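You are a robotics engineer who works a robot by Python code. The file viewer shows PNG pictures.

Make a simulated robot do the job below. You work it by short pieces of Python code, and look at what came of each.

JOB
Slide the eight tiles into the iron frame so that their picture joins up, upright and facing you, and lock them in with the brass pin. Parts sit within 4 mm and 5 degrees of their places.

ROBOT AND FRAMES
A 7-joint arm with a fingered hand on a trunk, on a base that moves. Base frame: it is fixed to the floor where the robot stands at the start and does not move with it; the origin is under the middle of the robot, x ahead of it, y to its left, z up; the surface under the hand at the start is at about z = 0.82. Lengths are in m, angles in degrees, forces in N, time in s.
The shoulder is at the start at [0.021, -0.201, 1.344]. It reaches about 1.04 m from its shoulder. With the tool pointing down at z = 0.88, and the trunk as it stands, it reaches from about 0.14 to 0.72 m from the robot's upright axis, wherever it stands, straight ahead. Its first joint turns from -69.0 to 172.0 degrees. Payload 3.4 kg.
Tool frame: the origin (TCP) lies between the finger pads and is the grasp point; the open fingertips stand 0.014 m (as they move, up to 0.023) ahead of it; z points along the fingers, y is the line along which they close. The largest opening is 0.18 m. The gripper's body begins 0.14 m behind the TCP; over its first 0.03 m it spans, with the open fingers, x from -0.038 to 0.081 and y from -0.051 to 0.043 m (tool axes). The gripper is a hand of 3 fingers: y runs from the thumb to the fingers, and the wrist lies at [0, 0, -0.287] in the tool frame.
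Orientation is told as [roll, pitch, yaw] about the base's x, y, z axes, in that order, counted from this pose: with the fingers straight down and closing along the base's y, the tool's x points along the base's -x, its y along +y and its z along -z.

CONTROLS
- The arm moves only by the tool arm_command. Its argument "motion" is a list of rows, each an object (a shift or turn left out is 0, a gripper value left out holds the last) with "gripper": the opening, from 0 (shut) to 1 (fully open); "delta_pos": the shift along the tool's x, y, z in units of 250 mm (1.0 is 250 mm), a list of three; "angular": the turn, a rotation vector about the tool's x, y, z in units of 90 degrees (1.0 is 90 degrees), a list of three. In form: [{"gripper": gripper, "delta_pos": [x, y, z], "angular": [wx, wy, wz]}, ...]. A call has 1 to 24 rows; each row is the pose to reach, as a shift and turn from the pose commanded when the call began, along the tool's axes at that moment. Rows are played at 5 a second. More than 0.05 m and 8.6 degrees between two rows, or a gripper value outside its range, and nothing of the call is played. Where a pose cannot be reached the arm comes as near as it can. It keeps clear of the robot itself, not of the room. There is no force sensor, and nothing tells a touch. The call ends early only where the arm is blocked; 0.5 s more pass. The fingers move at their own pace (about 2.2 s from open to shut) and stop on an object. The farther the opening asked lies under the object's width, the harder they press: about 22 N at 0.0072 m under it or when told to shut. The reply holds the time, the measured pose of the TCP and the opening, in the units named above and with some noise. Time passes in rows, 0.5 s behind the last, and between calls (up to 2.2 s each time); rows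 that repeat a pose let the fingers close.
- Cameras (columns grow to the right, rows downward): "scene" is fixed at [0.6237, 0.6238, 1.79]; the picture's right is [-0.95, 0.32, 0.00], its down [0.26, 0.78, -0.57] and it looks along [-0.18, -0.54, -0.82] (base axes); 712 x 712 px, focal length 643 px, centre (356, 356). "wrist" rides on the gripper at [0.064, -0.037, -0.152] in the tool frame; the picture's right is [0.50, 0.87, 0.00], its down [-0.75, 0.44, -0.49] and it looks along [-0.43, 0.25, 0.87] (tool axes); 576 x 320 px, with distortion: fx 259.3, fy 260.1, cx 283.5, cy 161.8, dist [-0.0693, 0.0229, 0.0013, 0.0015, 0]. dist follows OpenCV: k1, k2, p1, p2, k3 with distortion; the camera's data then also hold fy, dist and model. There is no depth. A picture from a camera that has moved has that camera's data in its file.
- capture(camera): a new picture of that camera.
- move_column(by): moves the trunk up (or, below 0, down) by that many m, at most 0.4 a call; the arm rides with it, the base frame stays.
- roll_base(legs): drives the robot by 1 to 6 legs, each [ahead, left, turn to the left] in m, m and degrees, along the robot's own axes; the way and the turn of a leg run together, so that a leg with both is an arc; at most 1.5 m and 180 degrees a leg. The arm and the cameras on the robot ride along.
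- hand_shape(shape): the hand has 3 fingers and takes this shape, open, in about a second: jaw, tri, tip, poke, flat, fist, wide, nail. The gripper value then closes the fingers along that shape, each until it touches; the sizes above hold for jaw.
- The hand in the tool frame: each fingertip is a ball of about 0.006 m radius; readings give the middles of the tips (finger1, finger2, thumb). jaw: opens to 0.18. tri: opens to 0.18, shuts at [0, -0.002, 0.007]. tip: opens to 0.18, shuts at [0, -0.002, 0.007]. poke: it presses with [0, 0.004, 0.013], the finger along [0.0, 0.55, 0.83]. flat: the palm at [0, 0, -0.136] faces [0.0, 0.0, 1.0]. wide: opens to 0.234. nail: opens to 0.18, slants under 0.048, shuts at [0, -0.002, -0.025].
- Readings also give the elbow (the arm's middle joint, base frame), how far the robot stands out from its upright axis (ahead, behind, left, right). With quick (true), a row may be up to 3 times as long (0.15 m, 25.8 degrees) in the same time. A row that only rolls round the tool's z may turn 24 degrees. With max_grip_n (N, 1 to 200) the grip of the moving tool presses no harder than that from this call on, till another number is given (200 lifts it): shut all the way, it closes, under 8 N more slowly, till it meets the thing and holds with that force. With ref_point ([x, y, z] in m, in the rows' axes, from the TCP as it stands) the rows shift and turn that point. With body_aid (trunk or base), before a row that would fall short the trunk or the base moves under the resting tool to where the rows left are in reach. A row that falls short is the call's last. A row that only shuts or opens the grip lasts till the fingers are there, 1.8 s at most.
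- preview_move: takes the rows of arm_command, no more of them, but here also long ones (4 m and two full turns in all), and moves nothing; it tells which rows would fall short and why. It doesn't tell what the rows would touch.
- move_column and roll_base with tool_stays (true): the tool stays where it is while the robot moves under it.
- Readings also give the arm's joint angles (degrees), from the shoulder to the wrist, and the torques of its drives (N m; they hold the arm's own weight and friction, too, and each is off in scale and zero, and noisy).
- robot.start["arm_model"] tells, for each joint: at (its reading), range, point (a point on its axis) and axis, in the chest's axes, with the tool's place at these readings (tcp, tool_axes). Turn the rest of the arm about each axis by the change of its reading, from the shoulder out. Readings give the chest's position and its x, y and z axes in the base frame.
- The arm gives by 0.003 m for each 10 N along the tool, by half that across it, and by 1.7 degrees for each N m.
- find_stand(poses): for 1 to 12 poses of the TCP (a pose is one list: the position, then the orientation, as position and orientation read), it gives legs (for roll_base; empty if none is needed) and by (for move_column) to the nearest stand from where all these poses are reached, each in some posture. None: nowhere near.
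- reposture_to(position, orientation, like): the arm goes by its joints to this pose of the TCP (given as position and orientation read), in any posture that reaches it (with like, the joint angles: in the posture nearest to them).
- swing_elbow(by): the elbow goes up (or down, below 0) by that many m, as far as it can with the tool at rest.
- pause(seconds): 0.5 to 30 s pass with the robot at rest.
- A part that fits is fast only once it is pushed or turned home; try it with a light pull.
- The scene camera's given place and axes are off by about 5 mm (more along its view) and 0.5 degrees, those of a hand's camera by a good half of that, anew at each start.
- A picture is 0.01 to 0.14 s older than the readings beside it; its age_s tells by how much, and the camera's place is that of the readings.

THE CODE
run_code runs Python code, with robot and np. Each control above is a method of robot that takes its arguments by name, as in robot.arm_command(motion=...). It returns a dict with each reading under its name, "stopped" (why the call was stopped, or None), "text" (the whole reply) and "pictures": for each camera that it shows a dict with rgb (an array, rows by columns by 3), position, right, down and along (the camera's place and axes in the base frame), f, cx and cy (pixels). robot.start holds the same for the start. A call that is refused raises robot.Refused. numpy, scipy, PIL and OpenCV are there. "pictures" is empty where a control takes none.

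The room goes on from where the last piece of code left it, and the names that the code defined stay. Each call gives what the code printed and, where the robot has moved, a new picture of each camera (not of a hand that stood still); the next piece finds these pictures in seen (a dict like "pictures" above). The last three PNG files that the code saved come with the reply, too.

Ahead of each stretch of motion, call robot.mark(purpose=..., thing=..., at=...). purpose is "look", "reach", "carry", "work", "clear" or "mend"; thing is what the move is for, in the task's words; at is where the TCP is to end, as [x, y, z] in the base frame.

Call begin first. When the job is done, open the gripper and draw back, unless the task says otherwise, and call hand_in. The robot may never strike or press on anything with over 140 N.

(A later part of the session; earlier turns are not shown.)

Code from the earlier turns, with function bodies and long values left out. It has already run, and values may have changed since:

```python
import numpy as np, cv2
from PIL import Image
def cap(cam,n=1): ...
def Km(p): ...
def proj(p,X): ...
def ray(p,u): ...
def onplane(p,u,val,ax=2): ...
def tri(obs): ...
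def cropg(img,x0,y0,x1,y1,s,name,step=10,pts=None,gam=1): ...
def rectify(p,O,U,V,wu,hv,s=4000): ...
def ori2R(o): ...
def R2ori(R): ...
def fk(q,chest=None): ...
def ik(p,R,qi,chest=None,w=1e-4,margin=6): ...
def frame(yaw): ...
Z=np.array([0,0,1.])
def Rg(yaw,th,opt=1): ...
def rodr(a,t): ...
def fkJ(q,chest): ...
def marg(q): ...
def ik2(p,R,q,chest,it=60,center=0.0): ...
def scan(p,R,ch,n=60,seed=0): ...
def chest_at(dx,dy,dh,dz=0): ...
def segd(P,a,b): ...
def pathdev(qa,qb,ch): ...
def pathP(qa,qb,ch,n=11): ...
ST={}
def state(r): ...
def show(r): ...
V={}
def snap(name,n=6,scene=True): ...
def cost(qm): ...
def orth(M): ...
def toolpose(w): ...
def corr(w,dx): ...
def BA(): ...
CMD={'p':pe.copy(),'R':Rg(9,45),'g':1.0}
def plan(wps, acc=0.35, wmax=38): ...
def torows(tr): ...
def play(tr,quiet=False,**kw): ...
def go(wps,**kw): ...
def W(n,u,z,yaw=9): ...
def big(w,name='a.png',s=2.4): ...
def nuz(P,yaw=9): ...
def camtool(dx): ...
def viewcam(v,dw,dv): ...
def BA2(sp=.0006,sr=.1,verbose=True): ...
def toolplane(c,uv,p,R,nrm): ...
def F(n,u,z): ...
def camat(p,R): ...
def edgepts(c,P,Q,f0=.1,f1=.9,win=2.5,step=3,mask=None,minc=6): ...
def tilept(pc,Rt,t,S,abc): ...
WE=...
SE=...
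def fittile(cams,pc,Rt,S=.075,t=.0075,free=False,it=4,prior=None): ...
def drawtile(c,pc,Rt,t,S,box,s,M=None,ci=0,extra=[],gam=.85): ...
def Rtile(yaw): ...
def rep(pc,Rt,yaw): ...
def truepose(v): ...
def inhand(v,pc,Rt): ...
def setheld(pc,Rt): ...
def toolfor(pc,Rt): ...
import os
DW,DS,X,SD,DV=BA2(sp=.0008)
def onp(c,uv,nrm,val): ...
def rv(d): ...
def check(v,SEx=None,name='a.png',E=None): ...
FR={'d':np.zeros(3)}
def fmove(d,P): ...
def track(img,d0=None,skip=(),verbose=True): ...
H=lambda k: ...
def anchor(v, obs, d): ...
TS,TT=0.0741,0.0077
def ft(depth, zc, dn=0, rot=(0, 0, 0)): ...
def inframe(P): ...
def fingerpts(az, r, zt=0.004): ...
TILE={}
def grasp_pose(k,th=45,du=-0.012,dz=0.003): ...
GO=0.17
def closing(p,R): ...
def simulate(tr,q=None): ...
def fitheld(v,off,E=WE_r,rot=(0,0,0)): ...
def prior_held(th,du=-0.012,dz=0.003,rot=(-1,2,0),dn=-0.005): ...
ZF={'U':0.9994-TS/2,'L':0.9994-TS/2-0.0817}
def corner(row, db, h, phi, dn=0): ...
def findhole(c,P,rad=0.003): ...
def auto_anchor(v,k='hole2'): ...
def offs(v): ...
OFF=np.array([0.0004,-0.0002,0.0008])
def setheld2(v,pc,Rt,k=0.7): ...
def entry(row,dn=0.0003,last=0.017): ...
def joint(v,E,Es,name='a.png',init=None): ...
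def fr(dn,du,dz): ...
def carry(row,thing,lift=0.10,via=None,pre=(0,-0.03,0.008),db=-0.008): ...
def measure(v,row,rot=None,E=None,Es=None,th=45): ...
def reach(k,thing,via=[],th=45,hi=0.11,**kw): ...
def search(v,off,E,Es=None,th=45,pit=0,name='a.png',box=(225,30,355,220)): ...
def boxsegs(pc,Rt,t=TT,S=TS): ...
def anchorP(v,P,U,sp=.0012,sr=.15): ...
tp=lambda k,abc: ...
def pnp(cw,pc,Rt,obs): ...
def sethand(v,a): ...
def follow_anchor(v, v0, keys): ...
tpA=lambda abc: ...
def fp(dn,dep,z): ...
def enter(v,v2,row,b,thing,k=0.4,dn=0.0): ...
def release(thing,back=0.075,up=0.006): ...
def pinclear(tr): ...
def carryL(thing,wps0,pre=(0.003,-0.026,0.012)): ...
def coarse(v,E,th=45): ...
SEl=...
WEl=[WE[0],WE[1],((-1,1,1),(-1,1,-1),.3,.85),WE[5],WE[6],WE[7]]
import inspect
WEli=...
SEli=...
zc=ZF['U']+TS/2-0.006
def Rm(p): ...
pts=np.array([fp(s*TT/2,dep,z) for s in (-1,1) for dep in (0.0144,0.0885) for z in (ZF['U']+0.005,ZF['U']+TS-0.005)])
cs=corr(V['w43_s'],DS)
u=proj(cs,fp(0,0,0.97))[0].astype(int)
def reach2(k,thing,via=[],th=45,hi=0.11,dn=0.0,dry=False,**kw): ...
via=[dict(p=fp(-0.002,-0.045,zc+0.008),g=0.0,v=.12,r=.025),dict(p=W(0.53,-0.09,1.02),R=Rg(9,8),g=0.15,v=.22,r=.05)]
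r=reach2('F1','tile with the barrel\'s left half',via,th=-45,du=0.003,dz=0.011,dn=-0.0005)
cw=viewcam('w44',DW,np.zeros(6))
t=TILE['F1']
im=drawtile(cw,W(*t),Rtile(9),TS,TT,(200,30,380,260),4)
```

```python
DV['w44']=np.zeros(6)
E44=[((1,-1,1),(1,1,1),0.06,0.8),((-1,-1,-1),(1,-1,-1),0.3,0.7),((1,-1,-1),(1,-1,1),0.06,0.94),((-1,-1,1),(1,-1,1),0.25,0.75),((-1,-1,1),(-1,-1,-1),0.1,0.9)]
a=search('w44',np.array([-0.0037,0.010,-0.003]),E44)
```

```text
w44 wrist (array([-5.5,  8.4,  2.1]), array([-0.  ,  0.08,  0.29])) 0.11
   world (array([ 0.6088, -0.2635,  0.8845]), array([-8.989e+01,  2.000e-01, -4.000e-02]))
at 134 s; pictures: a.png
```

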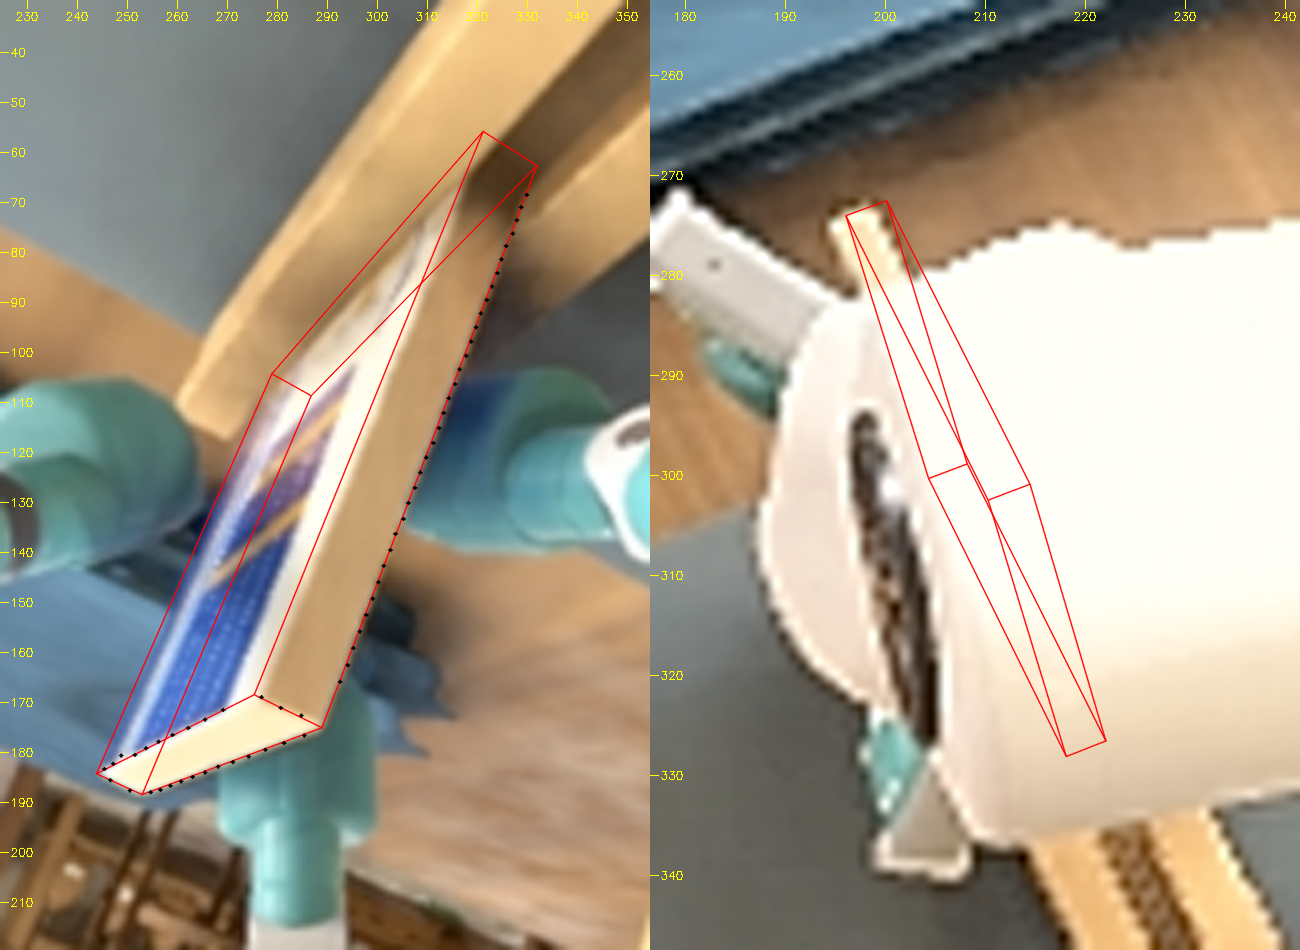

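```python
r=play(closing(CMD['p'].copy(),CMD['R'].copy())); snap('w45')
DV['w45']=np.zeros(6)
a=search('w45',np.array([-0.0045,0.010,-0.003]),E44)
```

```text
t 135.9 stop None pos [0.648, -0.1659, 0.8916] ori [0.3, -44.9, -81.3] gap 0.0182 
  q [90.1, 16.3, -130.5, 90.3, 78.8, -93.4, 79.1] elbow [0.4867, -0.2267, 1.3221] 
  tq [17.88, -1.93, 10.84, -0.49, -0.86, -1.07, 0.11] tips [[0.0041, 0.0039, 0.0028], [-0.0039, 0.0042, 0.0042], [-0.0004, -0.0109, 0.0036]]
  rows 3 cam-cmd mm [ 0.3 -1.4  0.4] deg [ 0.13 -0.19 -0.09]
w45 wrist (array([-5. ,  8. ,  1.7]), array([-0.19,  0.02,  0.42])) 0.12
   world (array([ 0.6092, -0.2639,  0.8845]), array([-90.06,   0.26,   0.1 ]))
at 136 s; pictures: scene, wrist, a.png
```

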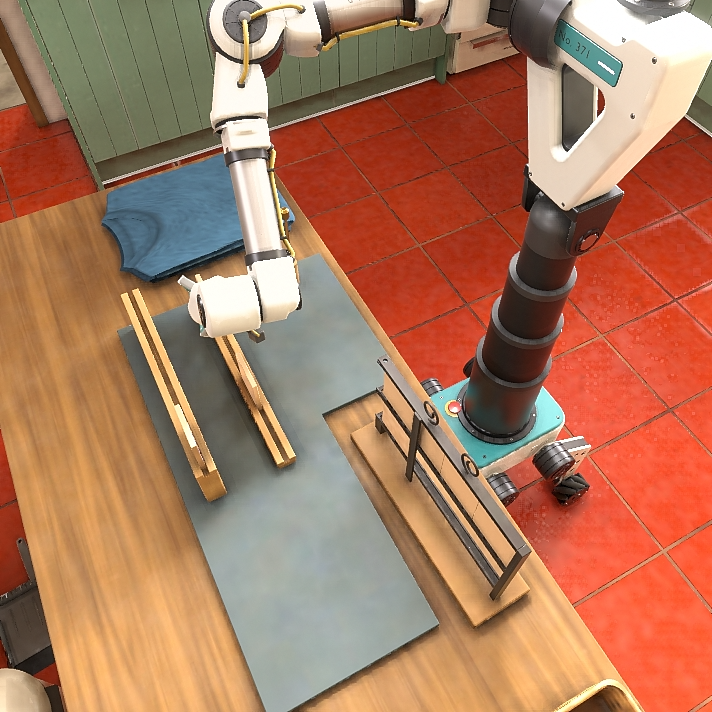

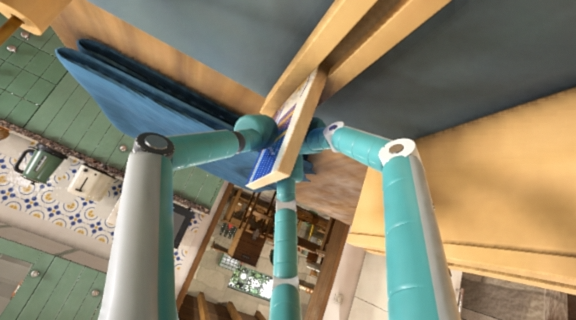

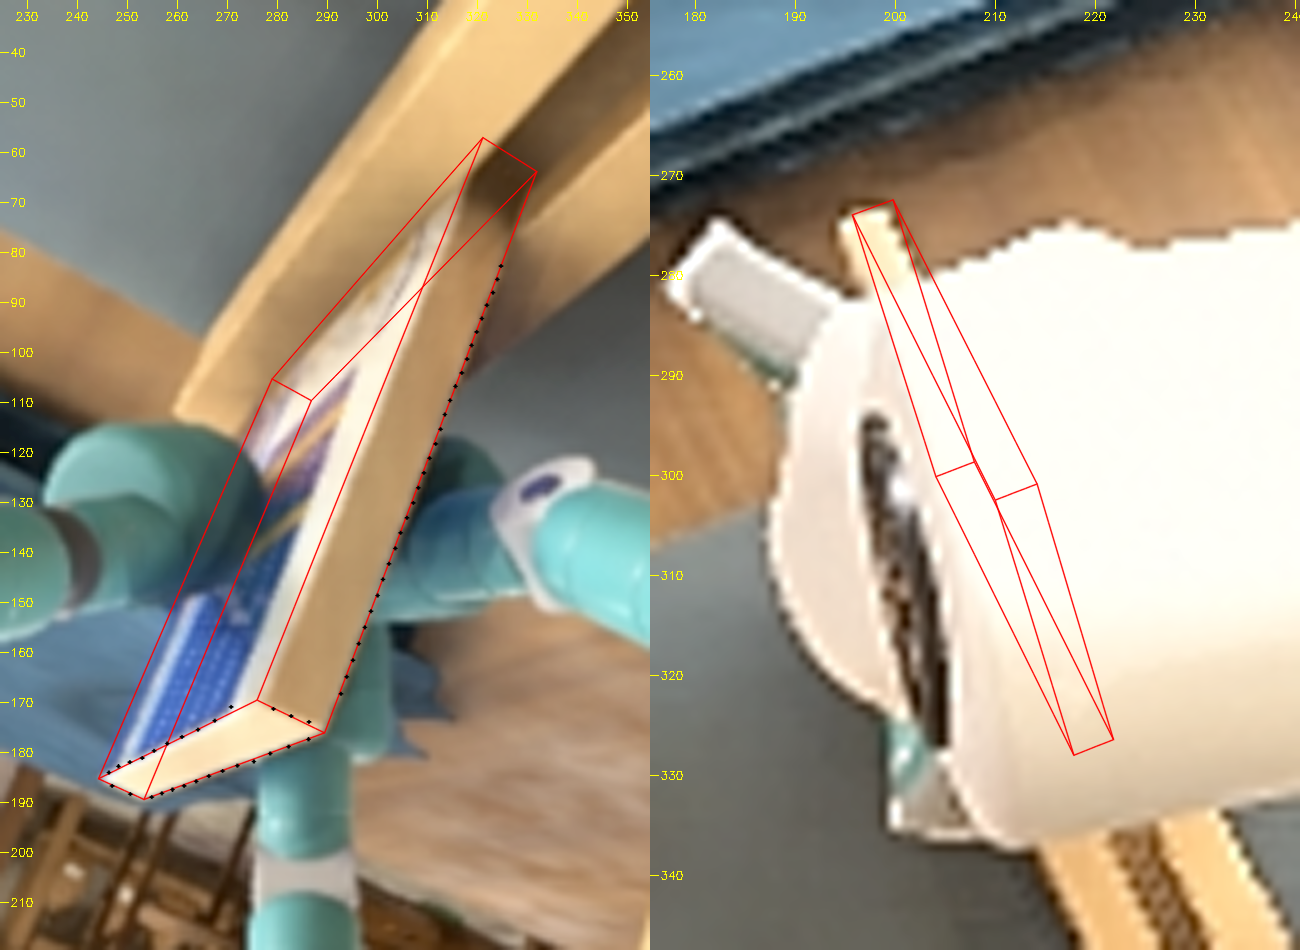

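```python
prior_held(45,du=-0.010,dz=0.003,rot=(-0.3,1,0),dn=-0.005)
p0=CMD['p'].copy()
wps0=[dict(p=p0+Z*0.012,v=.06),dict(p=p0+Z*0.06+W(-0.003,0.008,0),v=.16,r=.03),dict(p=W(0.545,-0.15,0.995),R=Rg(9,0),v=.22,r=.05)]
pA,RA=toolfor(*corner('L',-0.008,0.0015,5))
tr=plan(wps0+[dict(p=pA+fr(0.003,-0.026,0.012),R=RA,v=.16,r=.02),dict(p=pA,v=.04)])
for (p_,R_,g_),(q,e,_) in zip(tr,simulate(tr)): print(nuz(p_)[0].round(3),round(np.degrees(np.arctan2(R_[:,2]@frame(9)[1],-R_[2,2]))),round(g_,2),np.round(q))
print(pinclear(tr))
```

```text
[ 0.614 -0.264  0.898] -45 0.0 [  90.   17. -130.   90.   79.  -93.   78.]
[ 0.614 -0.262  0.911] -45 0.0 [  92.   17. -130.   92.   80.  -94.   78.]
[ 0.611 -0.258  0.936] -45 0.0 [  94.   18. -129.   94.   81.  -96.   79.]
[ 0.605 -0.246  0.953] -42 0.0 [  96.   20. -127.   98.   83.  -96.   79.]
[ 0.596 -0.231  0.961] -35 0.0 [  98.   24. -124.  103.   84.  -93.   79.]
[ 0.585 -0.214  0.969] -27 0.0 [ 100.   28. -121.  107.   85.  -89.   79.]
[ 0.574 -0.196  0.976] -20 0.0 [ 100.   32. -118.  111.   86.  -85.   79.]
[ 0.563 -0.179  0.982] -12 0.0 [ 101.   36. -115.  115.   87.  -81.   79.]
[ 0.552 -0.162  0.986] -5 0.0 [ 100.   40. -113.  118.   88.  -77.   78.]
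[ 0.543 -0.147  0.986] 1 0.0 [  99.   43. -112.  120.   88.  -72.   77.]
[ 0.534 -0.131  0.984] 6 0.0 [  98.   46. -111.  122.   88.  -68.   76.]
[ 0.524 -0.116  0.979] 12 0.0 [  96.   48. -110.  124.   87.  -64.   75.]
[ 0.515 -0.1    0.972] 17 0.0 [  94.   50. -109.  126.   87.  -59.   74.]
[ 0.506 -0.084  0.965] 23 0.0 [  91.   52. -109.  127.   86.  -53.   73.]
[ 0.496 -0.068  0.958] 28 0.0 [  88.   53. -108.  127.   85.  -48.   71.]
[ 0.487 -0.053  0.951] 33 0.0 [  85.   55. -108.  128.   85.  -42.   69.]
[ 0.478 -0.037  0.944] 39 0.0 [  82.   55. -108.  128.   85.  -37.   66.]
[ 0.468 -0.022  0.937] 44 0.0 [  79.   56. -108.  127.   87.  -31.   62.]
[ 0.461 -0.009  0.932] 48 0.0 [  76.   56. -108.  126.   90.  -27.   57.]
[ 0.459 -0.003  0.929] 50 0.0 [  75.   55. -107.  126.   91.  -25.   54.]
[0.456 0.004 0.926] 50 0.0 [  74.   55. -108.  126.   89.  -24.   56.]
[0.455 0.011 0.922] 50 0.0 [  74.   54. -108.  126.   86.  -23.   59.]
[0.454 0.018 0.919] 50 0.0 [  73.   53. -108.  125.   84.  -23.   61.]
[0.453 0.023 0.917] 50 0.0 [  73.   52. -108.  125.   82.  -23.   62.]
[0.102 0.104 0.102]
at 136 s; pictures: none, as the robot has not moved
```

```python
r=carryL('tile with the barrel\'s left half',wps0)
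b=measure('w46','L',E=WEl,Es=SEl+[SE[6]])
```

```text
rows 24 pin to hand/wrist/forearm [0.102 0.104 0.102]
t 141.7 stop None pos [0.4451, 0.0927, 0.9171] ori [1.3, 50.2, -77.6] gap 0.0171 
  q [71.1, 51.7, -106.8, 125.3, 81.1, -23.9, 63.2] elbow [0.3929, -0.4447, 1.2486] 
  tq [12.17, 2.68, 12.46, 2.64, -0.65, 1.13, 0.12] tips [[0.0042, 0.0014, 0.0047], [-0.0035, 0.0011, 0.0045], [-0.0006, -0.0124, 0.0047]]
  rows 24 cam-cmd mm [ 1.1 -0.7  0.1] deg [-0.12  0.14  0.16]
frame [1.29 5.82 0.24]
hole [337.9  31.8] 3.07
w46 anchor [-0.3 -0.3 -0.5] [-0.1  0. ]
w46 wrist (array([-6.5,  9.3, -2. ]), array([-0.2 ,  0.58,  0.88])) 0.13 
   joint (array([-6.3,  9.6, -2.7]), array([-0.09,  0.44,  0.82])) rot [ 5.12 -0.42  1.  ] 0.19 [0.19 0.1 ]
   (dn,depth,z) lead top/bot, centre [[-2.0, -16.8, 956.7], [-1.5, -10.1, 882.9], [-1.1, -50.3, 916.5]] tool-cmd (array([ 0.4, -1.8,  1.4]), array([-0.08,  0.16,  0.22]))
at 142 s; pictures: scene, wrist, a.png
```

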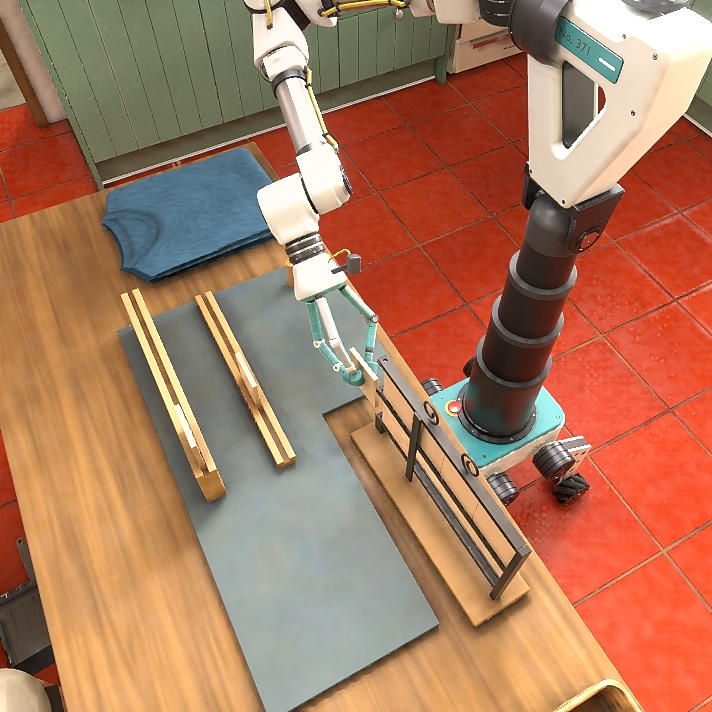

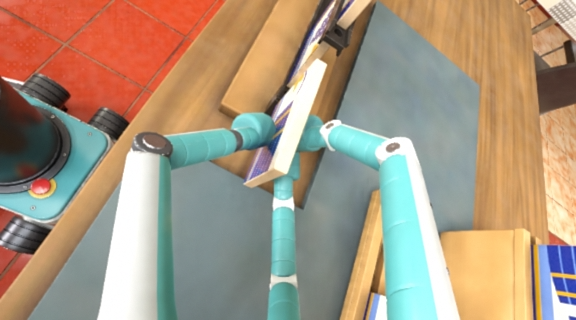

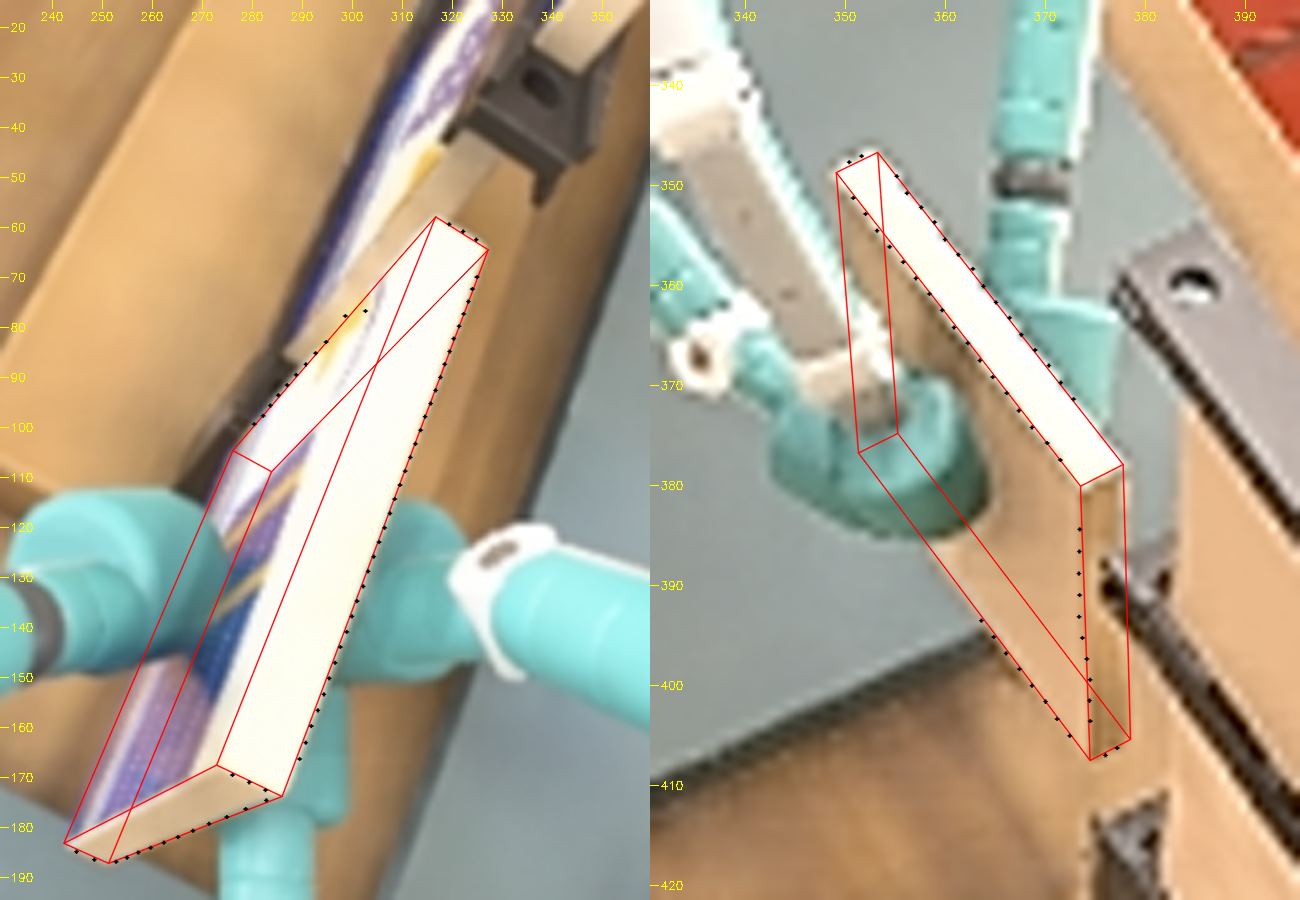

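```python
print(OFF,ZF)
def enterL(v,v2,b,thing,k=0.4,dn=0.0004):
    setheld2(v,b[0],b[1],k=k)
    wps=entry('L',dn=dn); wps[0]['p']=toolfor(*corner('L',-0.004,0.0017,5.2,dn))[0]; wps[0]['v']=.018
    robot.mark(purpose='work',thing=thing,at=toolfor(*corner('L',0.089,0,0))[0].tolist())
    go(wps,quiet=True); snap(v2); d=track(V[v2+'_s']['rgb'],skip=(0,1,8)); FR['d']=d; auto_anchor(v2,'hole1')
    print(ST['r']['fingertips'],ST['r']['finger_gap'])
    return joint(v2,[WEli[i] for i in (0,2,3,4)],SEli[:3]+SEli[4:])
bb=enterL('w46','w47',b,'tile with the barrel\'s left half')
```

```text
[ 0.0004 -0.0002  0.0008] {'U': 0.9623499999999999, 'L': 0.8806499999999999}
  rows 11 cam-cmd mm [-0.1 -0.4 -0.7] deg [0.12 0.07 0.12]
frame moved mm [1.2 5.8] deg 0.21 res {2: [0.2, 0.2], 3: [-0.0, -0.1], 4: [-0.0, -0.1], 5: [-0.0, 0.1], 6: [-0.0, -0.1], 7: [0.0, 0.0], 9: [0.0, 0.0], 10: [-0.0, 0.1]}
hole [324.1  66. ] 4.46
w47 anchor [ 0.1 -0.2 -0.2] [-0.  0.]
[[0.0028, 0.0026, 0.0036], [-0.0038, 0.0032, 0.0035], [0.0006, -0.012, 0.0052]] 0.0161
w47 wrist (array([-5.7,  8.8, -0.5]), array([0.73, 1.12, 1.31])) 0.15 
   joint (array([-5.2,  9. , -1.6]), array([0.7 , 1.03, 1.18])) rot [2.58 0.4  0.17] 0.14 [0.16 0.19]
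   (dn,depth,z) lead top/bot, centre [[0.7, 15.5, 956.0], [0.2, 18.8, 882.0], [0.5, -19.9, 917.3]] tool-cmd (array([-0.7,  0.6,  0.3]), array([ 0.21, -0.  , -0.02]))
at 144 s; pictures: scene, wrist, a.png
```

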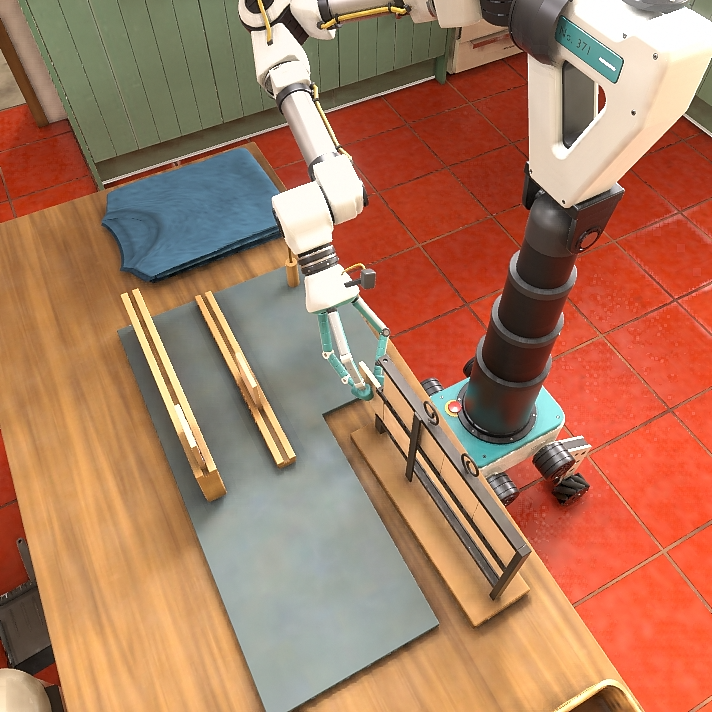

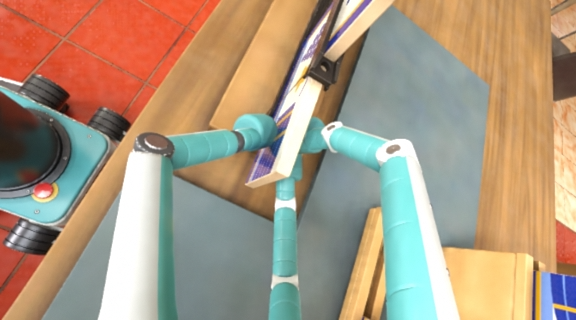

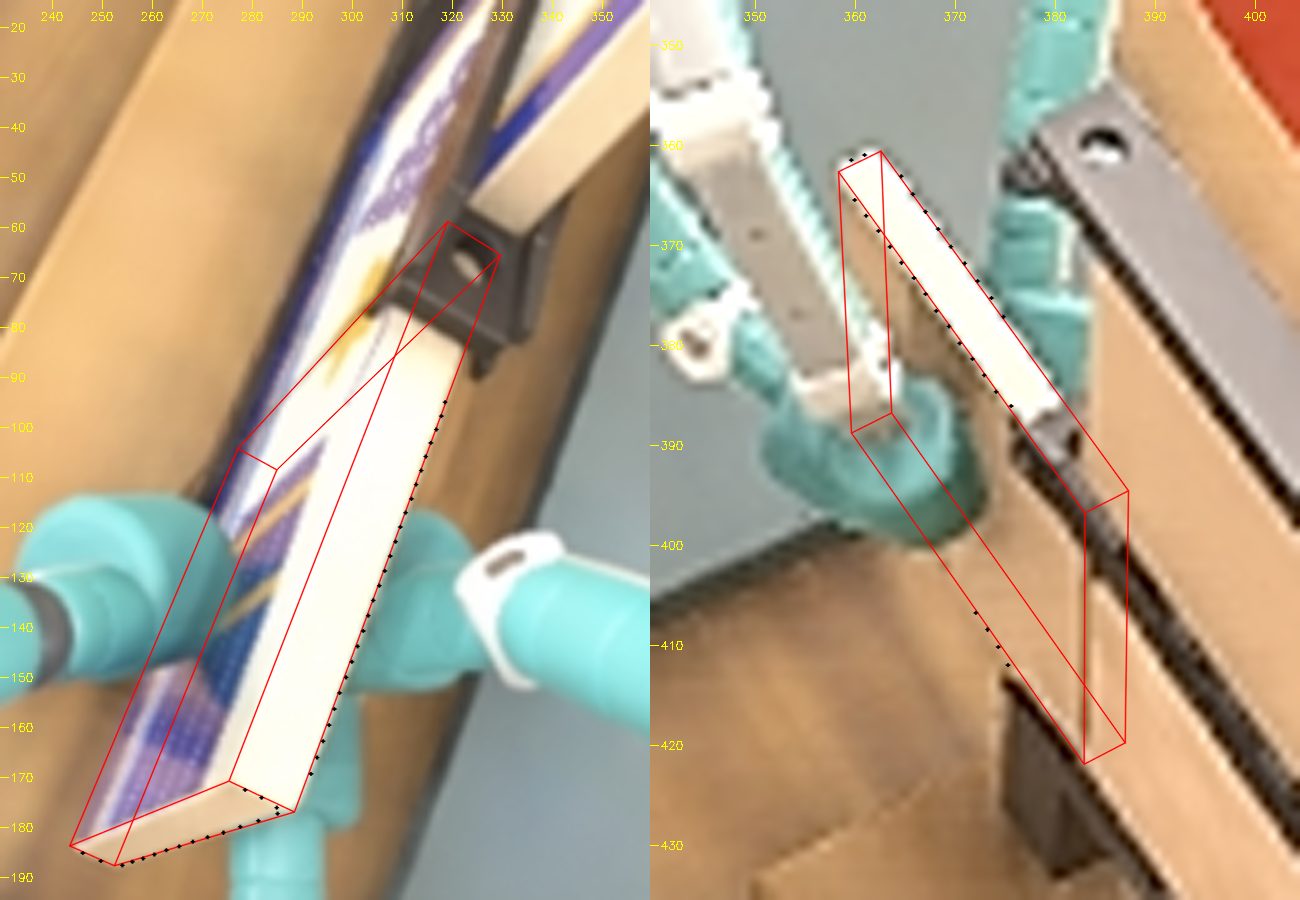

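```python
wps=[]
for db,h,phi,v in [(0.03,0.0005,0.1,.04),(0.089,0.0005,0,.06)]:
    p,R=toolfor(*corner('L',db,h,phi,0.0002)); wps.append(dict(p=p,R=R,v=v))
go(wps,quiet=True); snap('w48'); d=track(V['w48_s']['rgb'],skip=(0,1,8))
print(inframe(CMD['p']),ST['r']['fingertips'],ST['r']['finger_gap'])
assert np.abs(d[:2]-FR['d'][:2]).max()<0.001
r=release('tile with the barrel\'s left half')
snap('w49'); d=track(V['w49_s']['rgb'],skip=(0,1,8))
via=[dict(p=fp(0.04,-0.055,0.965),g=0.19,v=.2,r=.03),dict(p=W(0.61,-0.025,1.045),R=Rg(9,45),v=.22,r=.05)]
reach2('B4','x',via,th=45,du=-0.011,dz=0.004,hi=0.10,dry=True)
```

```text
rows 8 cam-cmd mm [-0.3  0.2 -1.3] deg [0.43 0.07 0.18]
frame moved mm [1.3 5.8] deg 0.22 res {2: [0.1, 0.2], 3: [-0.0, -0.2], 4: [-0.0, 0.0], 5: [-0.0, 0.0], 6: [-0.0, 0.0], 7: [-0.0, 0.0], 9: [-0.0, 0.0], 10: [-0.0, 0.0]}
[[  6.   43.3 919.6]] [[0.0028, 0.0026, 0.0036], [-0.0038, 0.0032, 0.0035], [0.0006, -0.012, 0.0052]] 0.0161
  rows 1 cam-cmd mm [-0.1  0.7 -0.2] deg [-0.01  0.2   0.09]
gap 0.0323
  rows 5 cam-cmd mm [-2.  -1.3  1.1] deg [-0.01  0.2   0.09]
frame moved mm [1.2 5.8] deg 0.22 res {2: [0.2, 0.1], 3: [-0.0, -0.2], 4: [-0.0, -0.0], 5: [-0.0, 0.1], 6: [-0.0, -0.0], 7: [-0.1, -0.0], 9: [0.0, 0.1], 10: [0.0, -0.0]}
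rows 16 pin [0.16 0.16 0.14]
[0.456 0.047 0.93 ] 45 0.17 [  71.   48. -105.  127.   69.  -31.   78.]
[0.468 0.039 0.944] 45 0.18 [  74.   49. -105.  126.   75.  -31.   75.]
[0.491 0.027 0.965] 45 0.19 [  78.   49. -104.  125.   85.  -32.   69.]
[0.523 0.012 0.988] 45 0.19 [  81.   50. -102.  121.   96.  -35.   61.]
[ 0.557 -0.002  1.01 ] 45 0.19 [ 83.  49. -98. 115. 105. -39.  54.]
[ 0.591 -0.016  1.031] 45 0.19 [ 85.  48. -95. 109. 111. -44.  49.]
[ 0.631 -0.024  1.045] 45 0.19 [ 85.  45. -92. 101. 116. -49.  44.]
[ 0.673 -0.025  1.051] 45 0.19 [ 85.  41. -90.  91. 119. -54.  39.]
[ 0.71  -0.025  1.055] 45 0.19 [ 84.  36. -88.  80. 121. -58.  34.]
[ 0.73  -0.02   1.045] 45 0.19 [ 83.  32. -87.  74. 122. -60.  31.]
[ 0.734 -0.012  1.026] 45 0.19 [ 82.  30. -87.  71. 122. -59.  30.]
[ 0.734 -0.004  1.006] 45 0.19 [ 80.  29. -88.  70. 121. -58.  29.]
[0.734 0.004 0.986] 45 0.19 [ 79.  28. -88.  68. 121. -57.  28.]
[0.734 0.009 0.972] 45 0.19 [ 78.  27. -88.  67. 120. -56.  27.]
[0.734 0.013 0.963] 45 0.18 [ 77.  26. -88.  66. 120. -55.  26.]
[0.734 0.015 0.958] 45 0.17 [ 77.  25. -88.  66. 120. -55.  26.]
every row is in reach
fingertips at the last pose, as now bent (base frame): [[0.73, 0.149, 0.965], [0.734, 0.123, 0.94], [0.7, 0.131, 0.953]]
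at 149 s; pictures: scene, wrist
```

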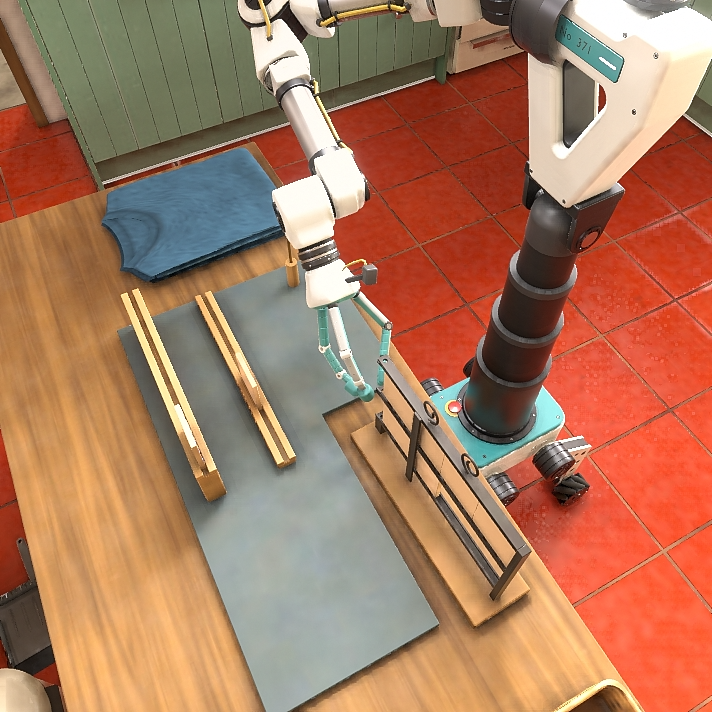

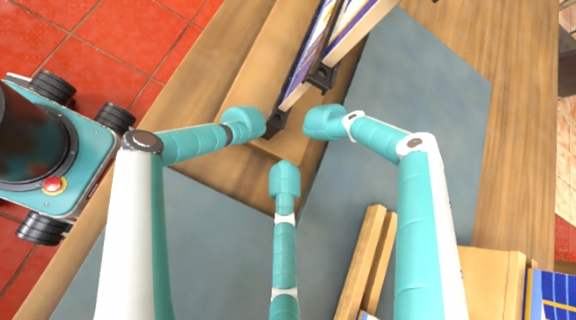

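```python
r=reach2('B4','tile with the barrel\'s right half',via,th=45,du=-0.011,dz=0.004,hi=0.10)
snap('w50'); DV['w50']=np.zeros(6)
a=search('w50',np.array([-0.004,0.011,-0.003]),E44,[SE[0],SE[1],SE[3]])
```

```text
rows 16 pin [0.16 0.16 0.14]
t 153.1 stop None pos [0.722, 0.1293, 0.9565] ori [-0.2, 45.1, -81.1] gap 0.0304 
  q [76.1, 25.8, -86.8, 67.3, 118.6, -55.4, 27.6] elbow [0.4692, -0.287, 1.2576] 
  tq [18.22, 0.78, 12.71, 1.32, -0.37, 0.53, 0.04] tips [[0.0188, 0.0111, 0.0076], [-0.019, 0.0112, 0.0072], [-0.0003, -0.0224, 0.0069]]
  rows 16 cam-cmd mm [-0.3 -0.3 -1.1] deg [0.08 0.16 0.04]
w50 wrist (array([  3. ,  15.4, -29.1]), array([-2.56,  2.16, -0.74])) 0.17
   joint (array([ -4.2,   2.9, -10.9]), array([-3.83,  4.75, -1.14])) 0.17
   world (array([0.7294, 0.018 , 0.9472]), array([-3.63,  4.97, -0.95]))
at 153 s; pictures: scene, wrist, a.png
```

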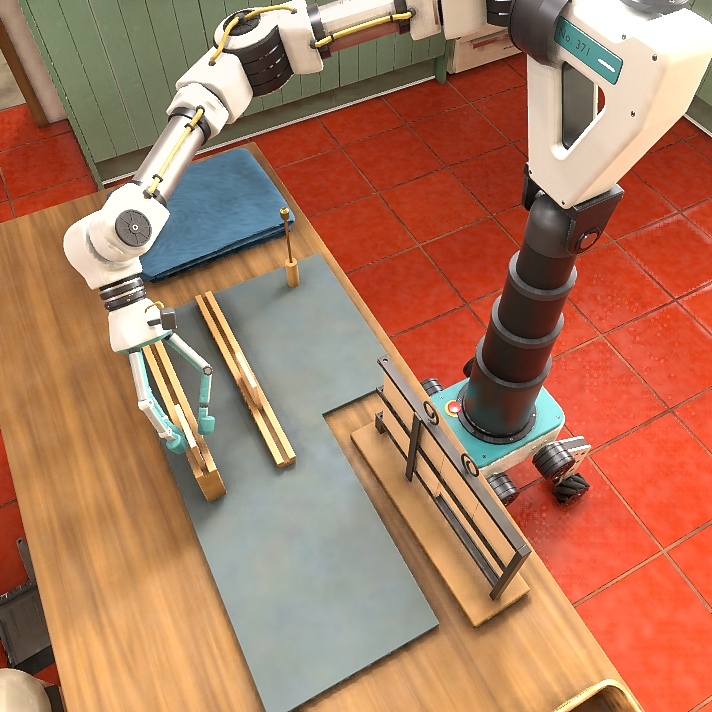

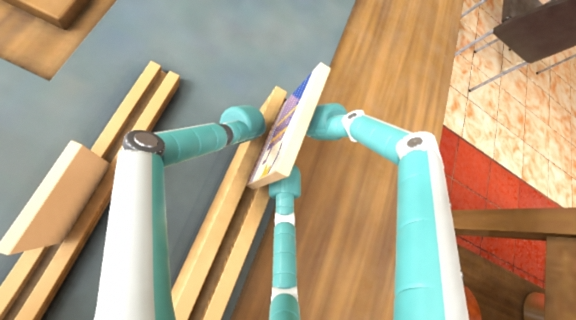

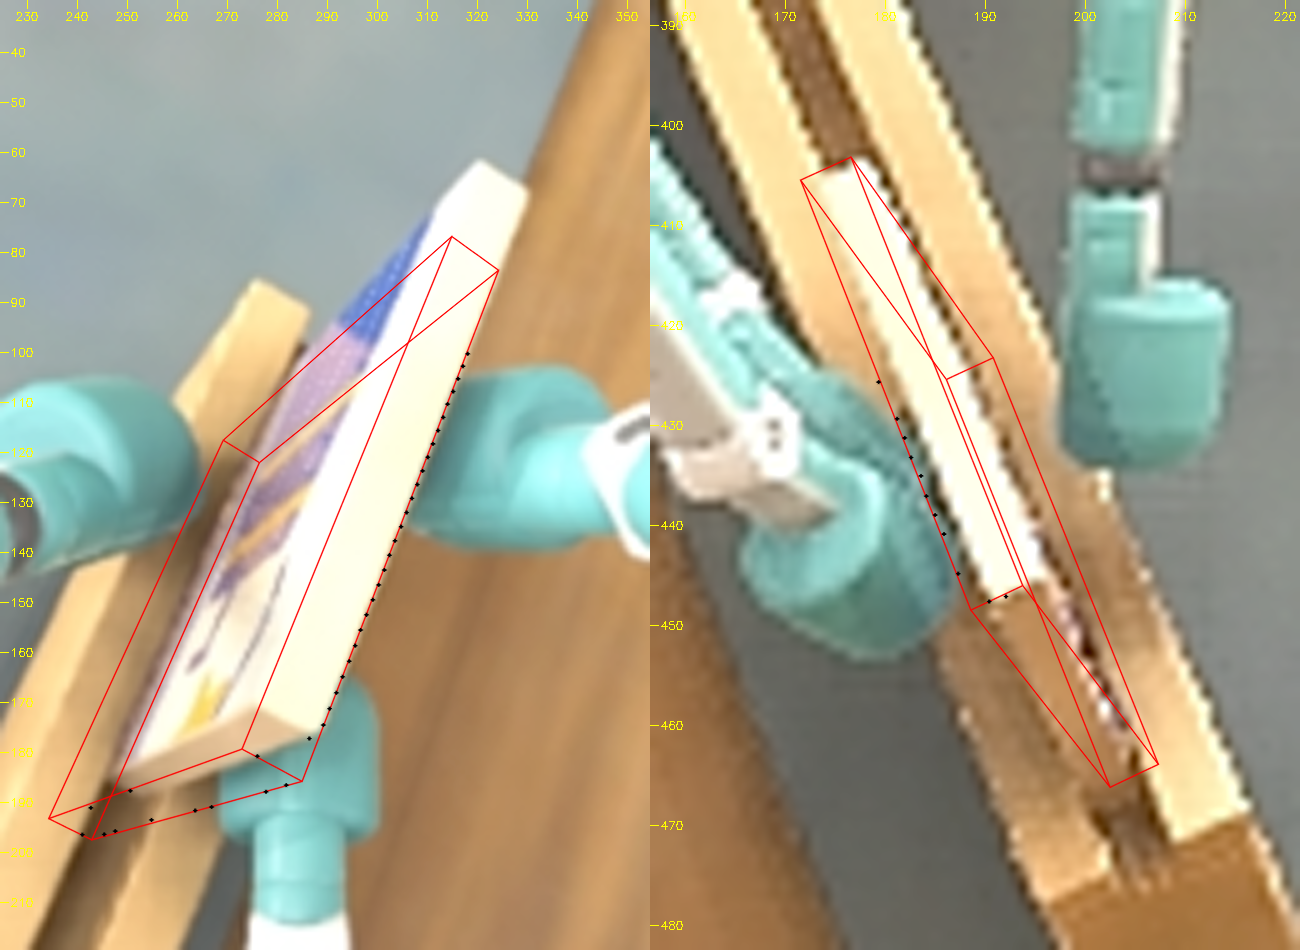

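```python
p,R=truepose('w50'); cw=viewcam('w50',DW,np.zeros(6)); cs=corr(V['w50_s'],DS)
E50=[WE[0],WE[1],WE[6],WE[7],((-1,1,1),(-1,1,-1),0.3,0.6)]
a=fittile([(cw,E50),(cs,[SE[0],SE[1],SE[2],SE[3]])],W(*TILE['B4']),Rtile(9),S=TS,t=TT); print(inhand('w50',a[0],a[1]),a[4]['rms'],rep(a[0],a[1],9))
u=proj(cs,a[0])[0].astype(int)
im1=drawtile(cw,*a[:4],(225,30,355,220),5,a[4]['M'],0); im2=drawtile(cs,*a[:4],(u[0]-32,u[1]-47,u[0]+33,u[1]+48),10,a[4]['M'],1); os.remove('tmp.png'); Image.fromarray(np.hstack([im1,im2])).save('a.png')
dn_=inhand('w50',a[0],a[1])[0][0]
if -5.2<dn_<-2.5:
    r=play(closing(CMD['p'].copy(),CMD['R'].copy()))
```

```text
(array([-4. ,  9.8, -4.6]), array([-0.05,  0.27, -0.14])) 0.26 (array([0.7296, 0.0249, 0.9535]), array([0.15, 0.5 , 0.03]))
t 154.7 stop None pos [0.7219, 0.1289, 0.956] ori [-0.2, 45.1, -81.1] gap 0.0166 
  q [76.1, 25.9, -86.8, 67.3, 118.5, -55.4, 27.5] elbow [0.4692, -0.287, 1.2576] 
  tq [18.7, -0.34, 12.78, 1.1, -0.26, 0.36, 0.08] tips [[0.0127, 0.0082, 0.0075], [-0.0031, 0.0022, 0.0075], [-0.0002, -0.0177, 0.0068]]
  rows 3 cam-cmd mm [-0.4 -0.7 -1.6] deg [0.08 0.16 0.04]
at 155 s; pictures: scene, wrist, a.png
```

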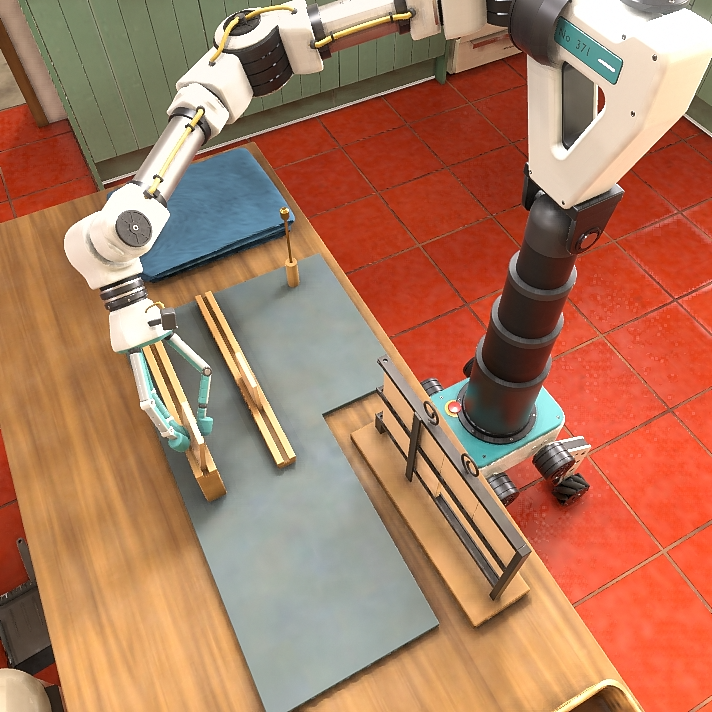

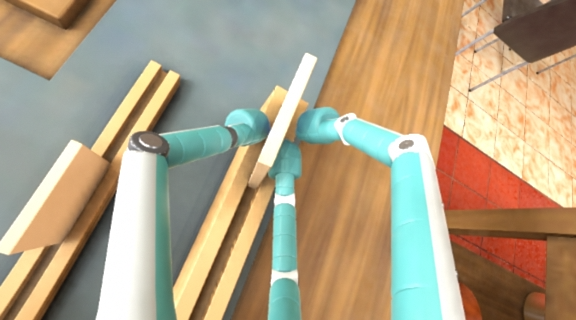

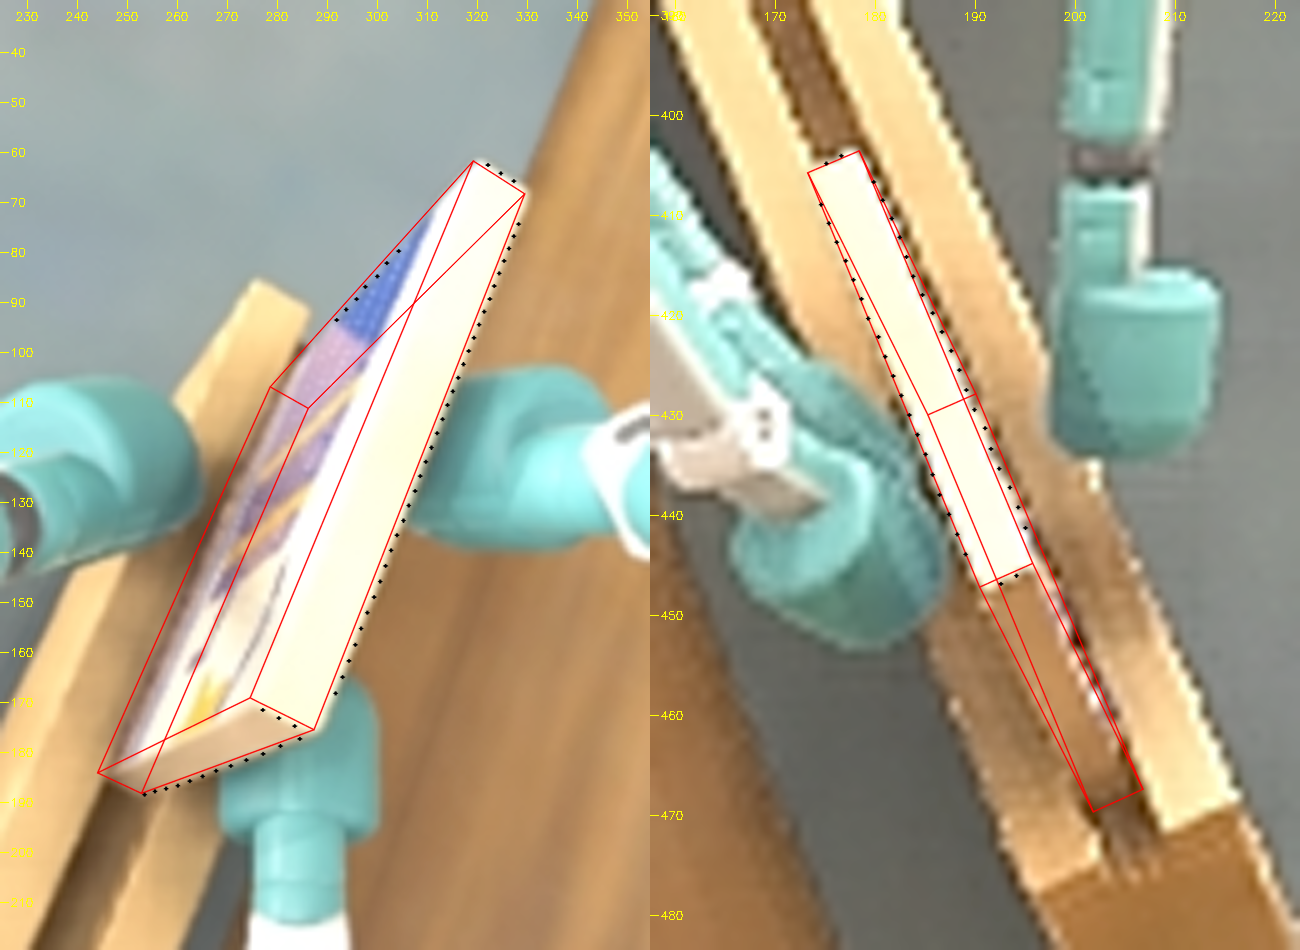

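```python
snap('w51'); DV['w51']=np.zeros(6); print(ST['r']['fingertips'])
def rackfit(v,init,E=E50,Es=[SE[0],SE[1],SE[2],SE[3]],leans=(-10,-7.5,-5,-2.5,0,2.5),name='a.png'):
    cw=viewcam(v,DW,DV.get(v,np.zeros(6))); cs=corr(V[v+'_s'],DS); res=[]
    for le in leans:
        Rt=Rtile(9)@rv([0,le,0]); pc=init-Z*TS/2+Rt[:,2]*TS/2
        for dn in (-.001,.001):
            a=fittile([(cw,E),(cs,Es)],pc+W(dn,0,0),Rt,S=TS,t=TT); res.append((a[4]['rms']-0.004*sum(len(m[3]) for m in a[4]['M']),a))
    a=min(res,key=lambda r:r[0])[1]; print(v,inhand(v,a[0],a[1]),a[4]['rms'],rep(a[0],a[1],9))
    u=proj(cs,a[0])[0].astype(int)
    im1=drawtile(cw,*a[:4],(225,30,355,220),5,a[4]['M'],0); im2=drawtile(cs,*a[:4],(u[0]-32,u[1]-47,u[0]+33,u[1]+48),10,a[4]['M'],1); os.remove('tmp.png'); Image.fromarray(np.hstack([im1,im2])).save(name)
    return a
a=rackfit('w51',W(0.7296,0.0249,0.9535),E=[WE[0],WE[1],WE[6],WE[7],((-1,-1,1),(-1,1,1),0.1,0.9)],name='b.png')
```

```text
[[0.0127, 0.0082, 0.0075], [-0.0031, 0.0022, 0.0075], [-0.0002, -0.0177, 0.0068]]
w51 (array([-8.3, 10.6, -3.6]), array([ 0.82, -8.96,  0.13])) 0.23 (array([0.7251, 0.0253, 0.954 ]), array([ 1.02, -8.73,  0.28]))
at 155 s; pictures: b.png
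```

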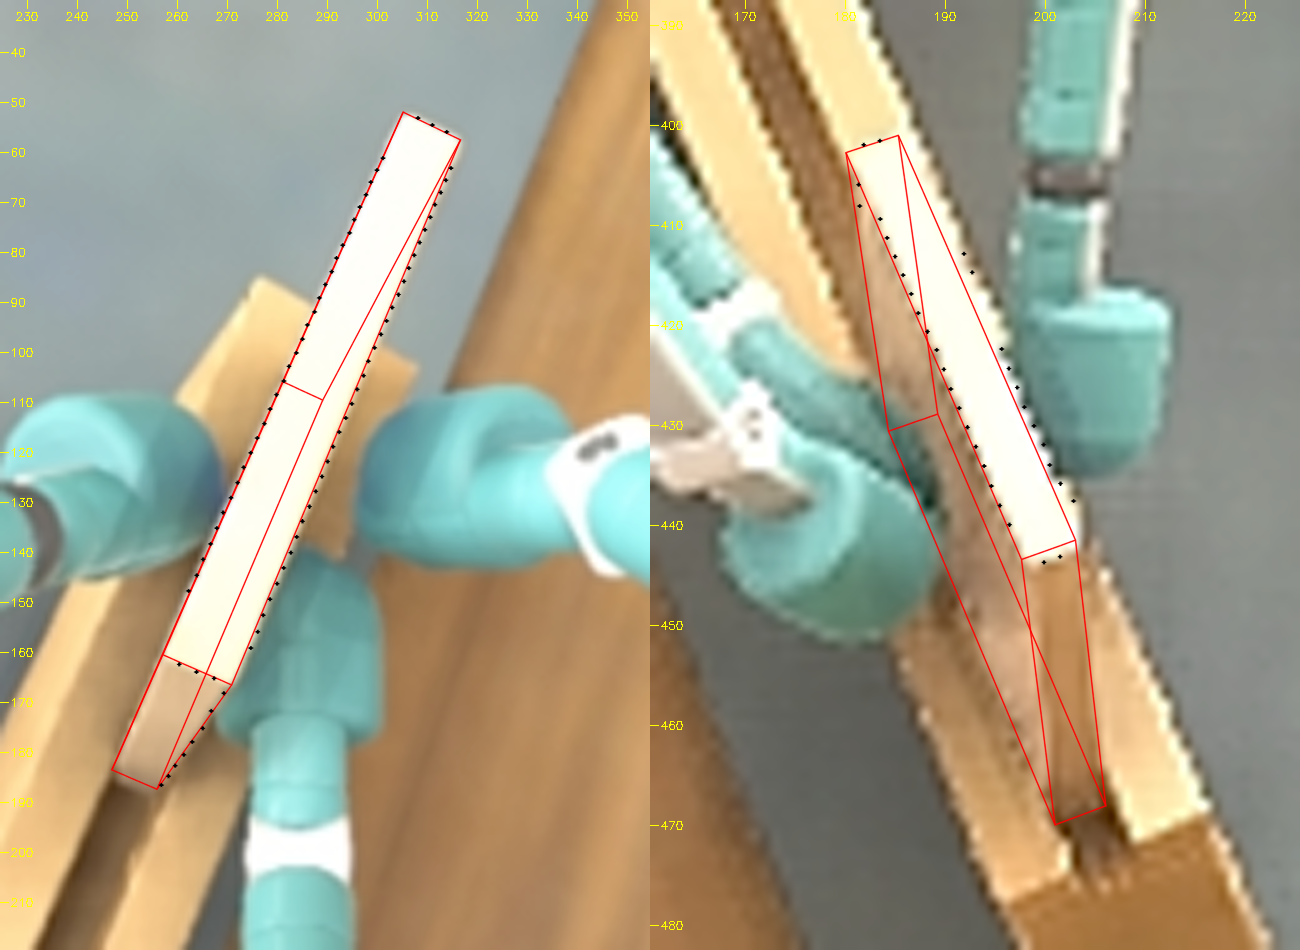

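```python
robot.mark(purpose='mend',thing='tile with the barrel\'s right half: one finger missed it, grip anew',at=CMD['p'].tolist())
r=play([(CMD['p'].copy(),CMD['R'].copy(),0.18)])
snap('w52'); DV['w52']=np.zeros(6)
a=rackfit('w52',W(0.7300,0.0251,0.9535),E=[WE[0],WE[1],WE[6],WE[7]],name='b.png')
```

```text
t 155.8 stop None pos [0.7219, 0.1289, 0.9561] ori [-0.2, 45.1, -81.1] gap 0.0314 
  q [76.1, 25.9, -86.8, 67.3, 118.5, -55.4, 27.5] elbow [0.4692, -0.287, 1.2576] 
  tq [18.72, -0.55, 12.71, 0.94, -0.36, 0.42, 0.11] tips [[0.019, 0.012, 0.0065], [-0.0193, 0.0118, 0.0078], [0.0, -0.0229, 0.008]]
  rows 1 cam-cmd mm [-0.4 -0.7 -1.5] deg [0.08 0.16 0.04]
w52 (array([-4. ,  9.1, -4.1]), array([-0.01,  0.35,  0.11])) 0.2 (array([0.7295, 0.0238, 0.9536]), array([0.18, 0.59, 0.28]))
at 156 s; pictures: scene, wrist, b.png
```

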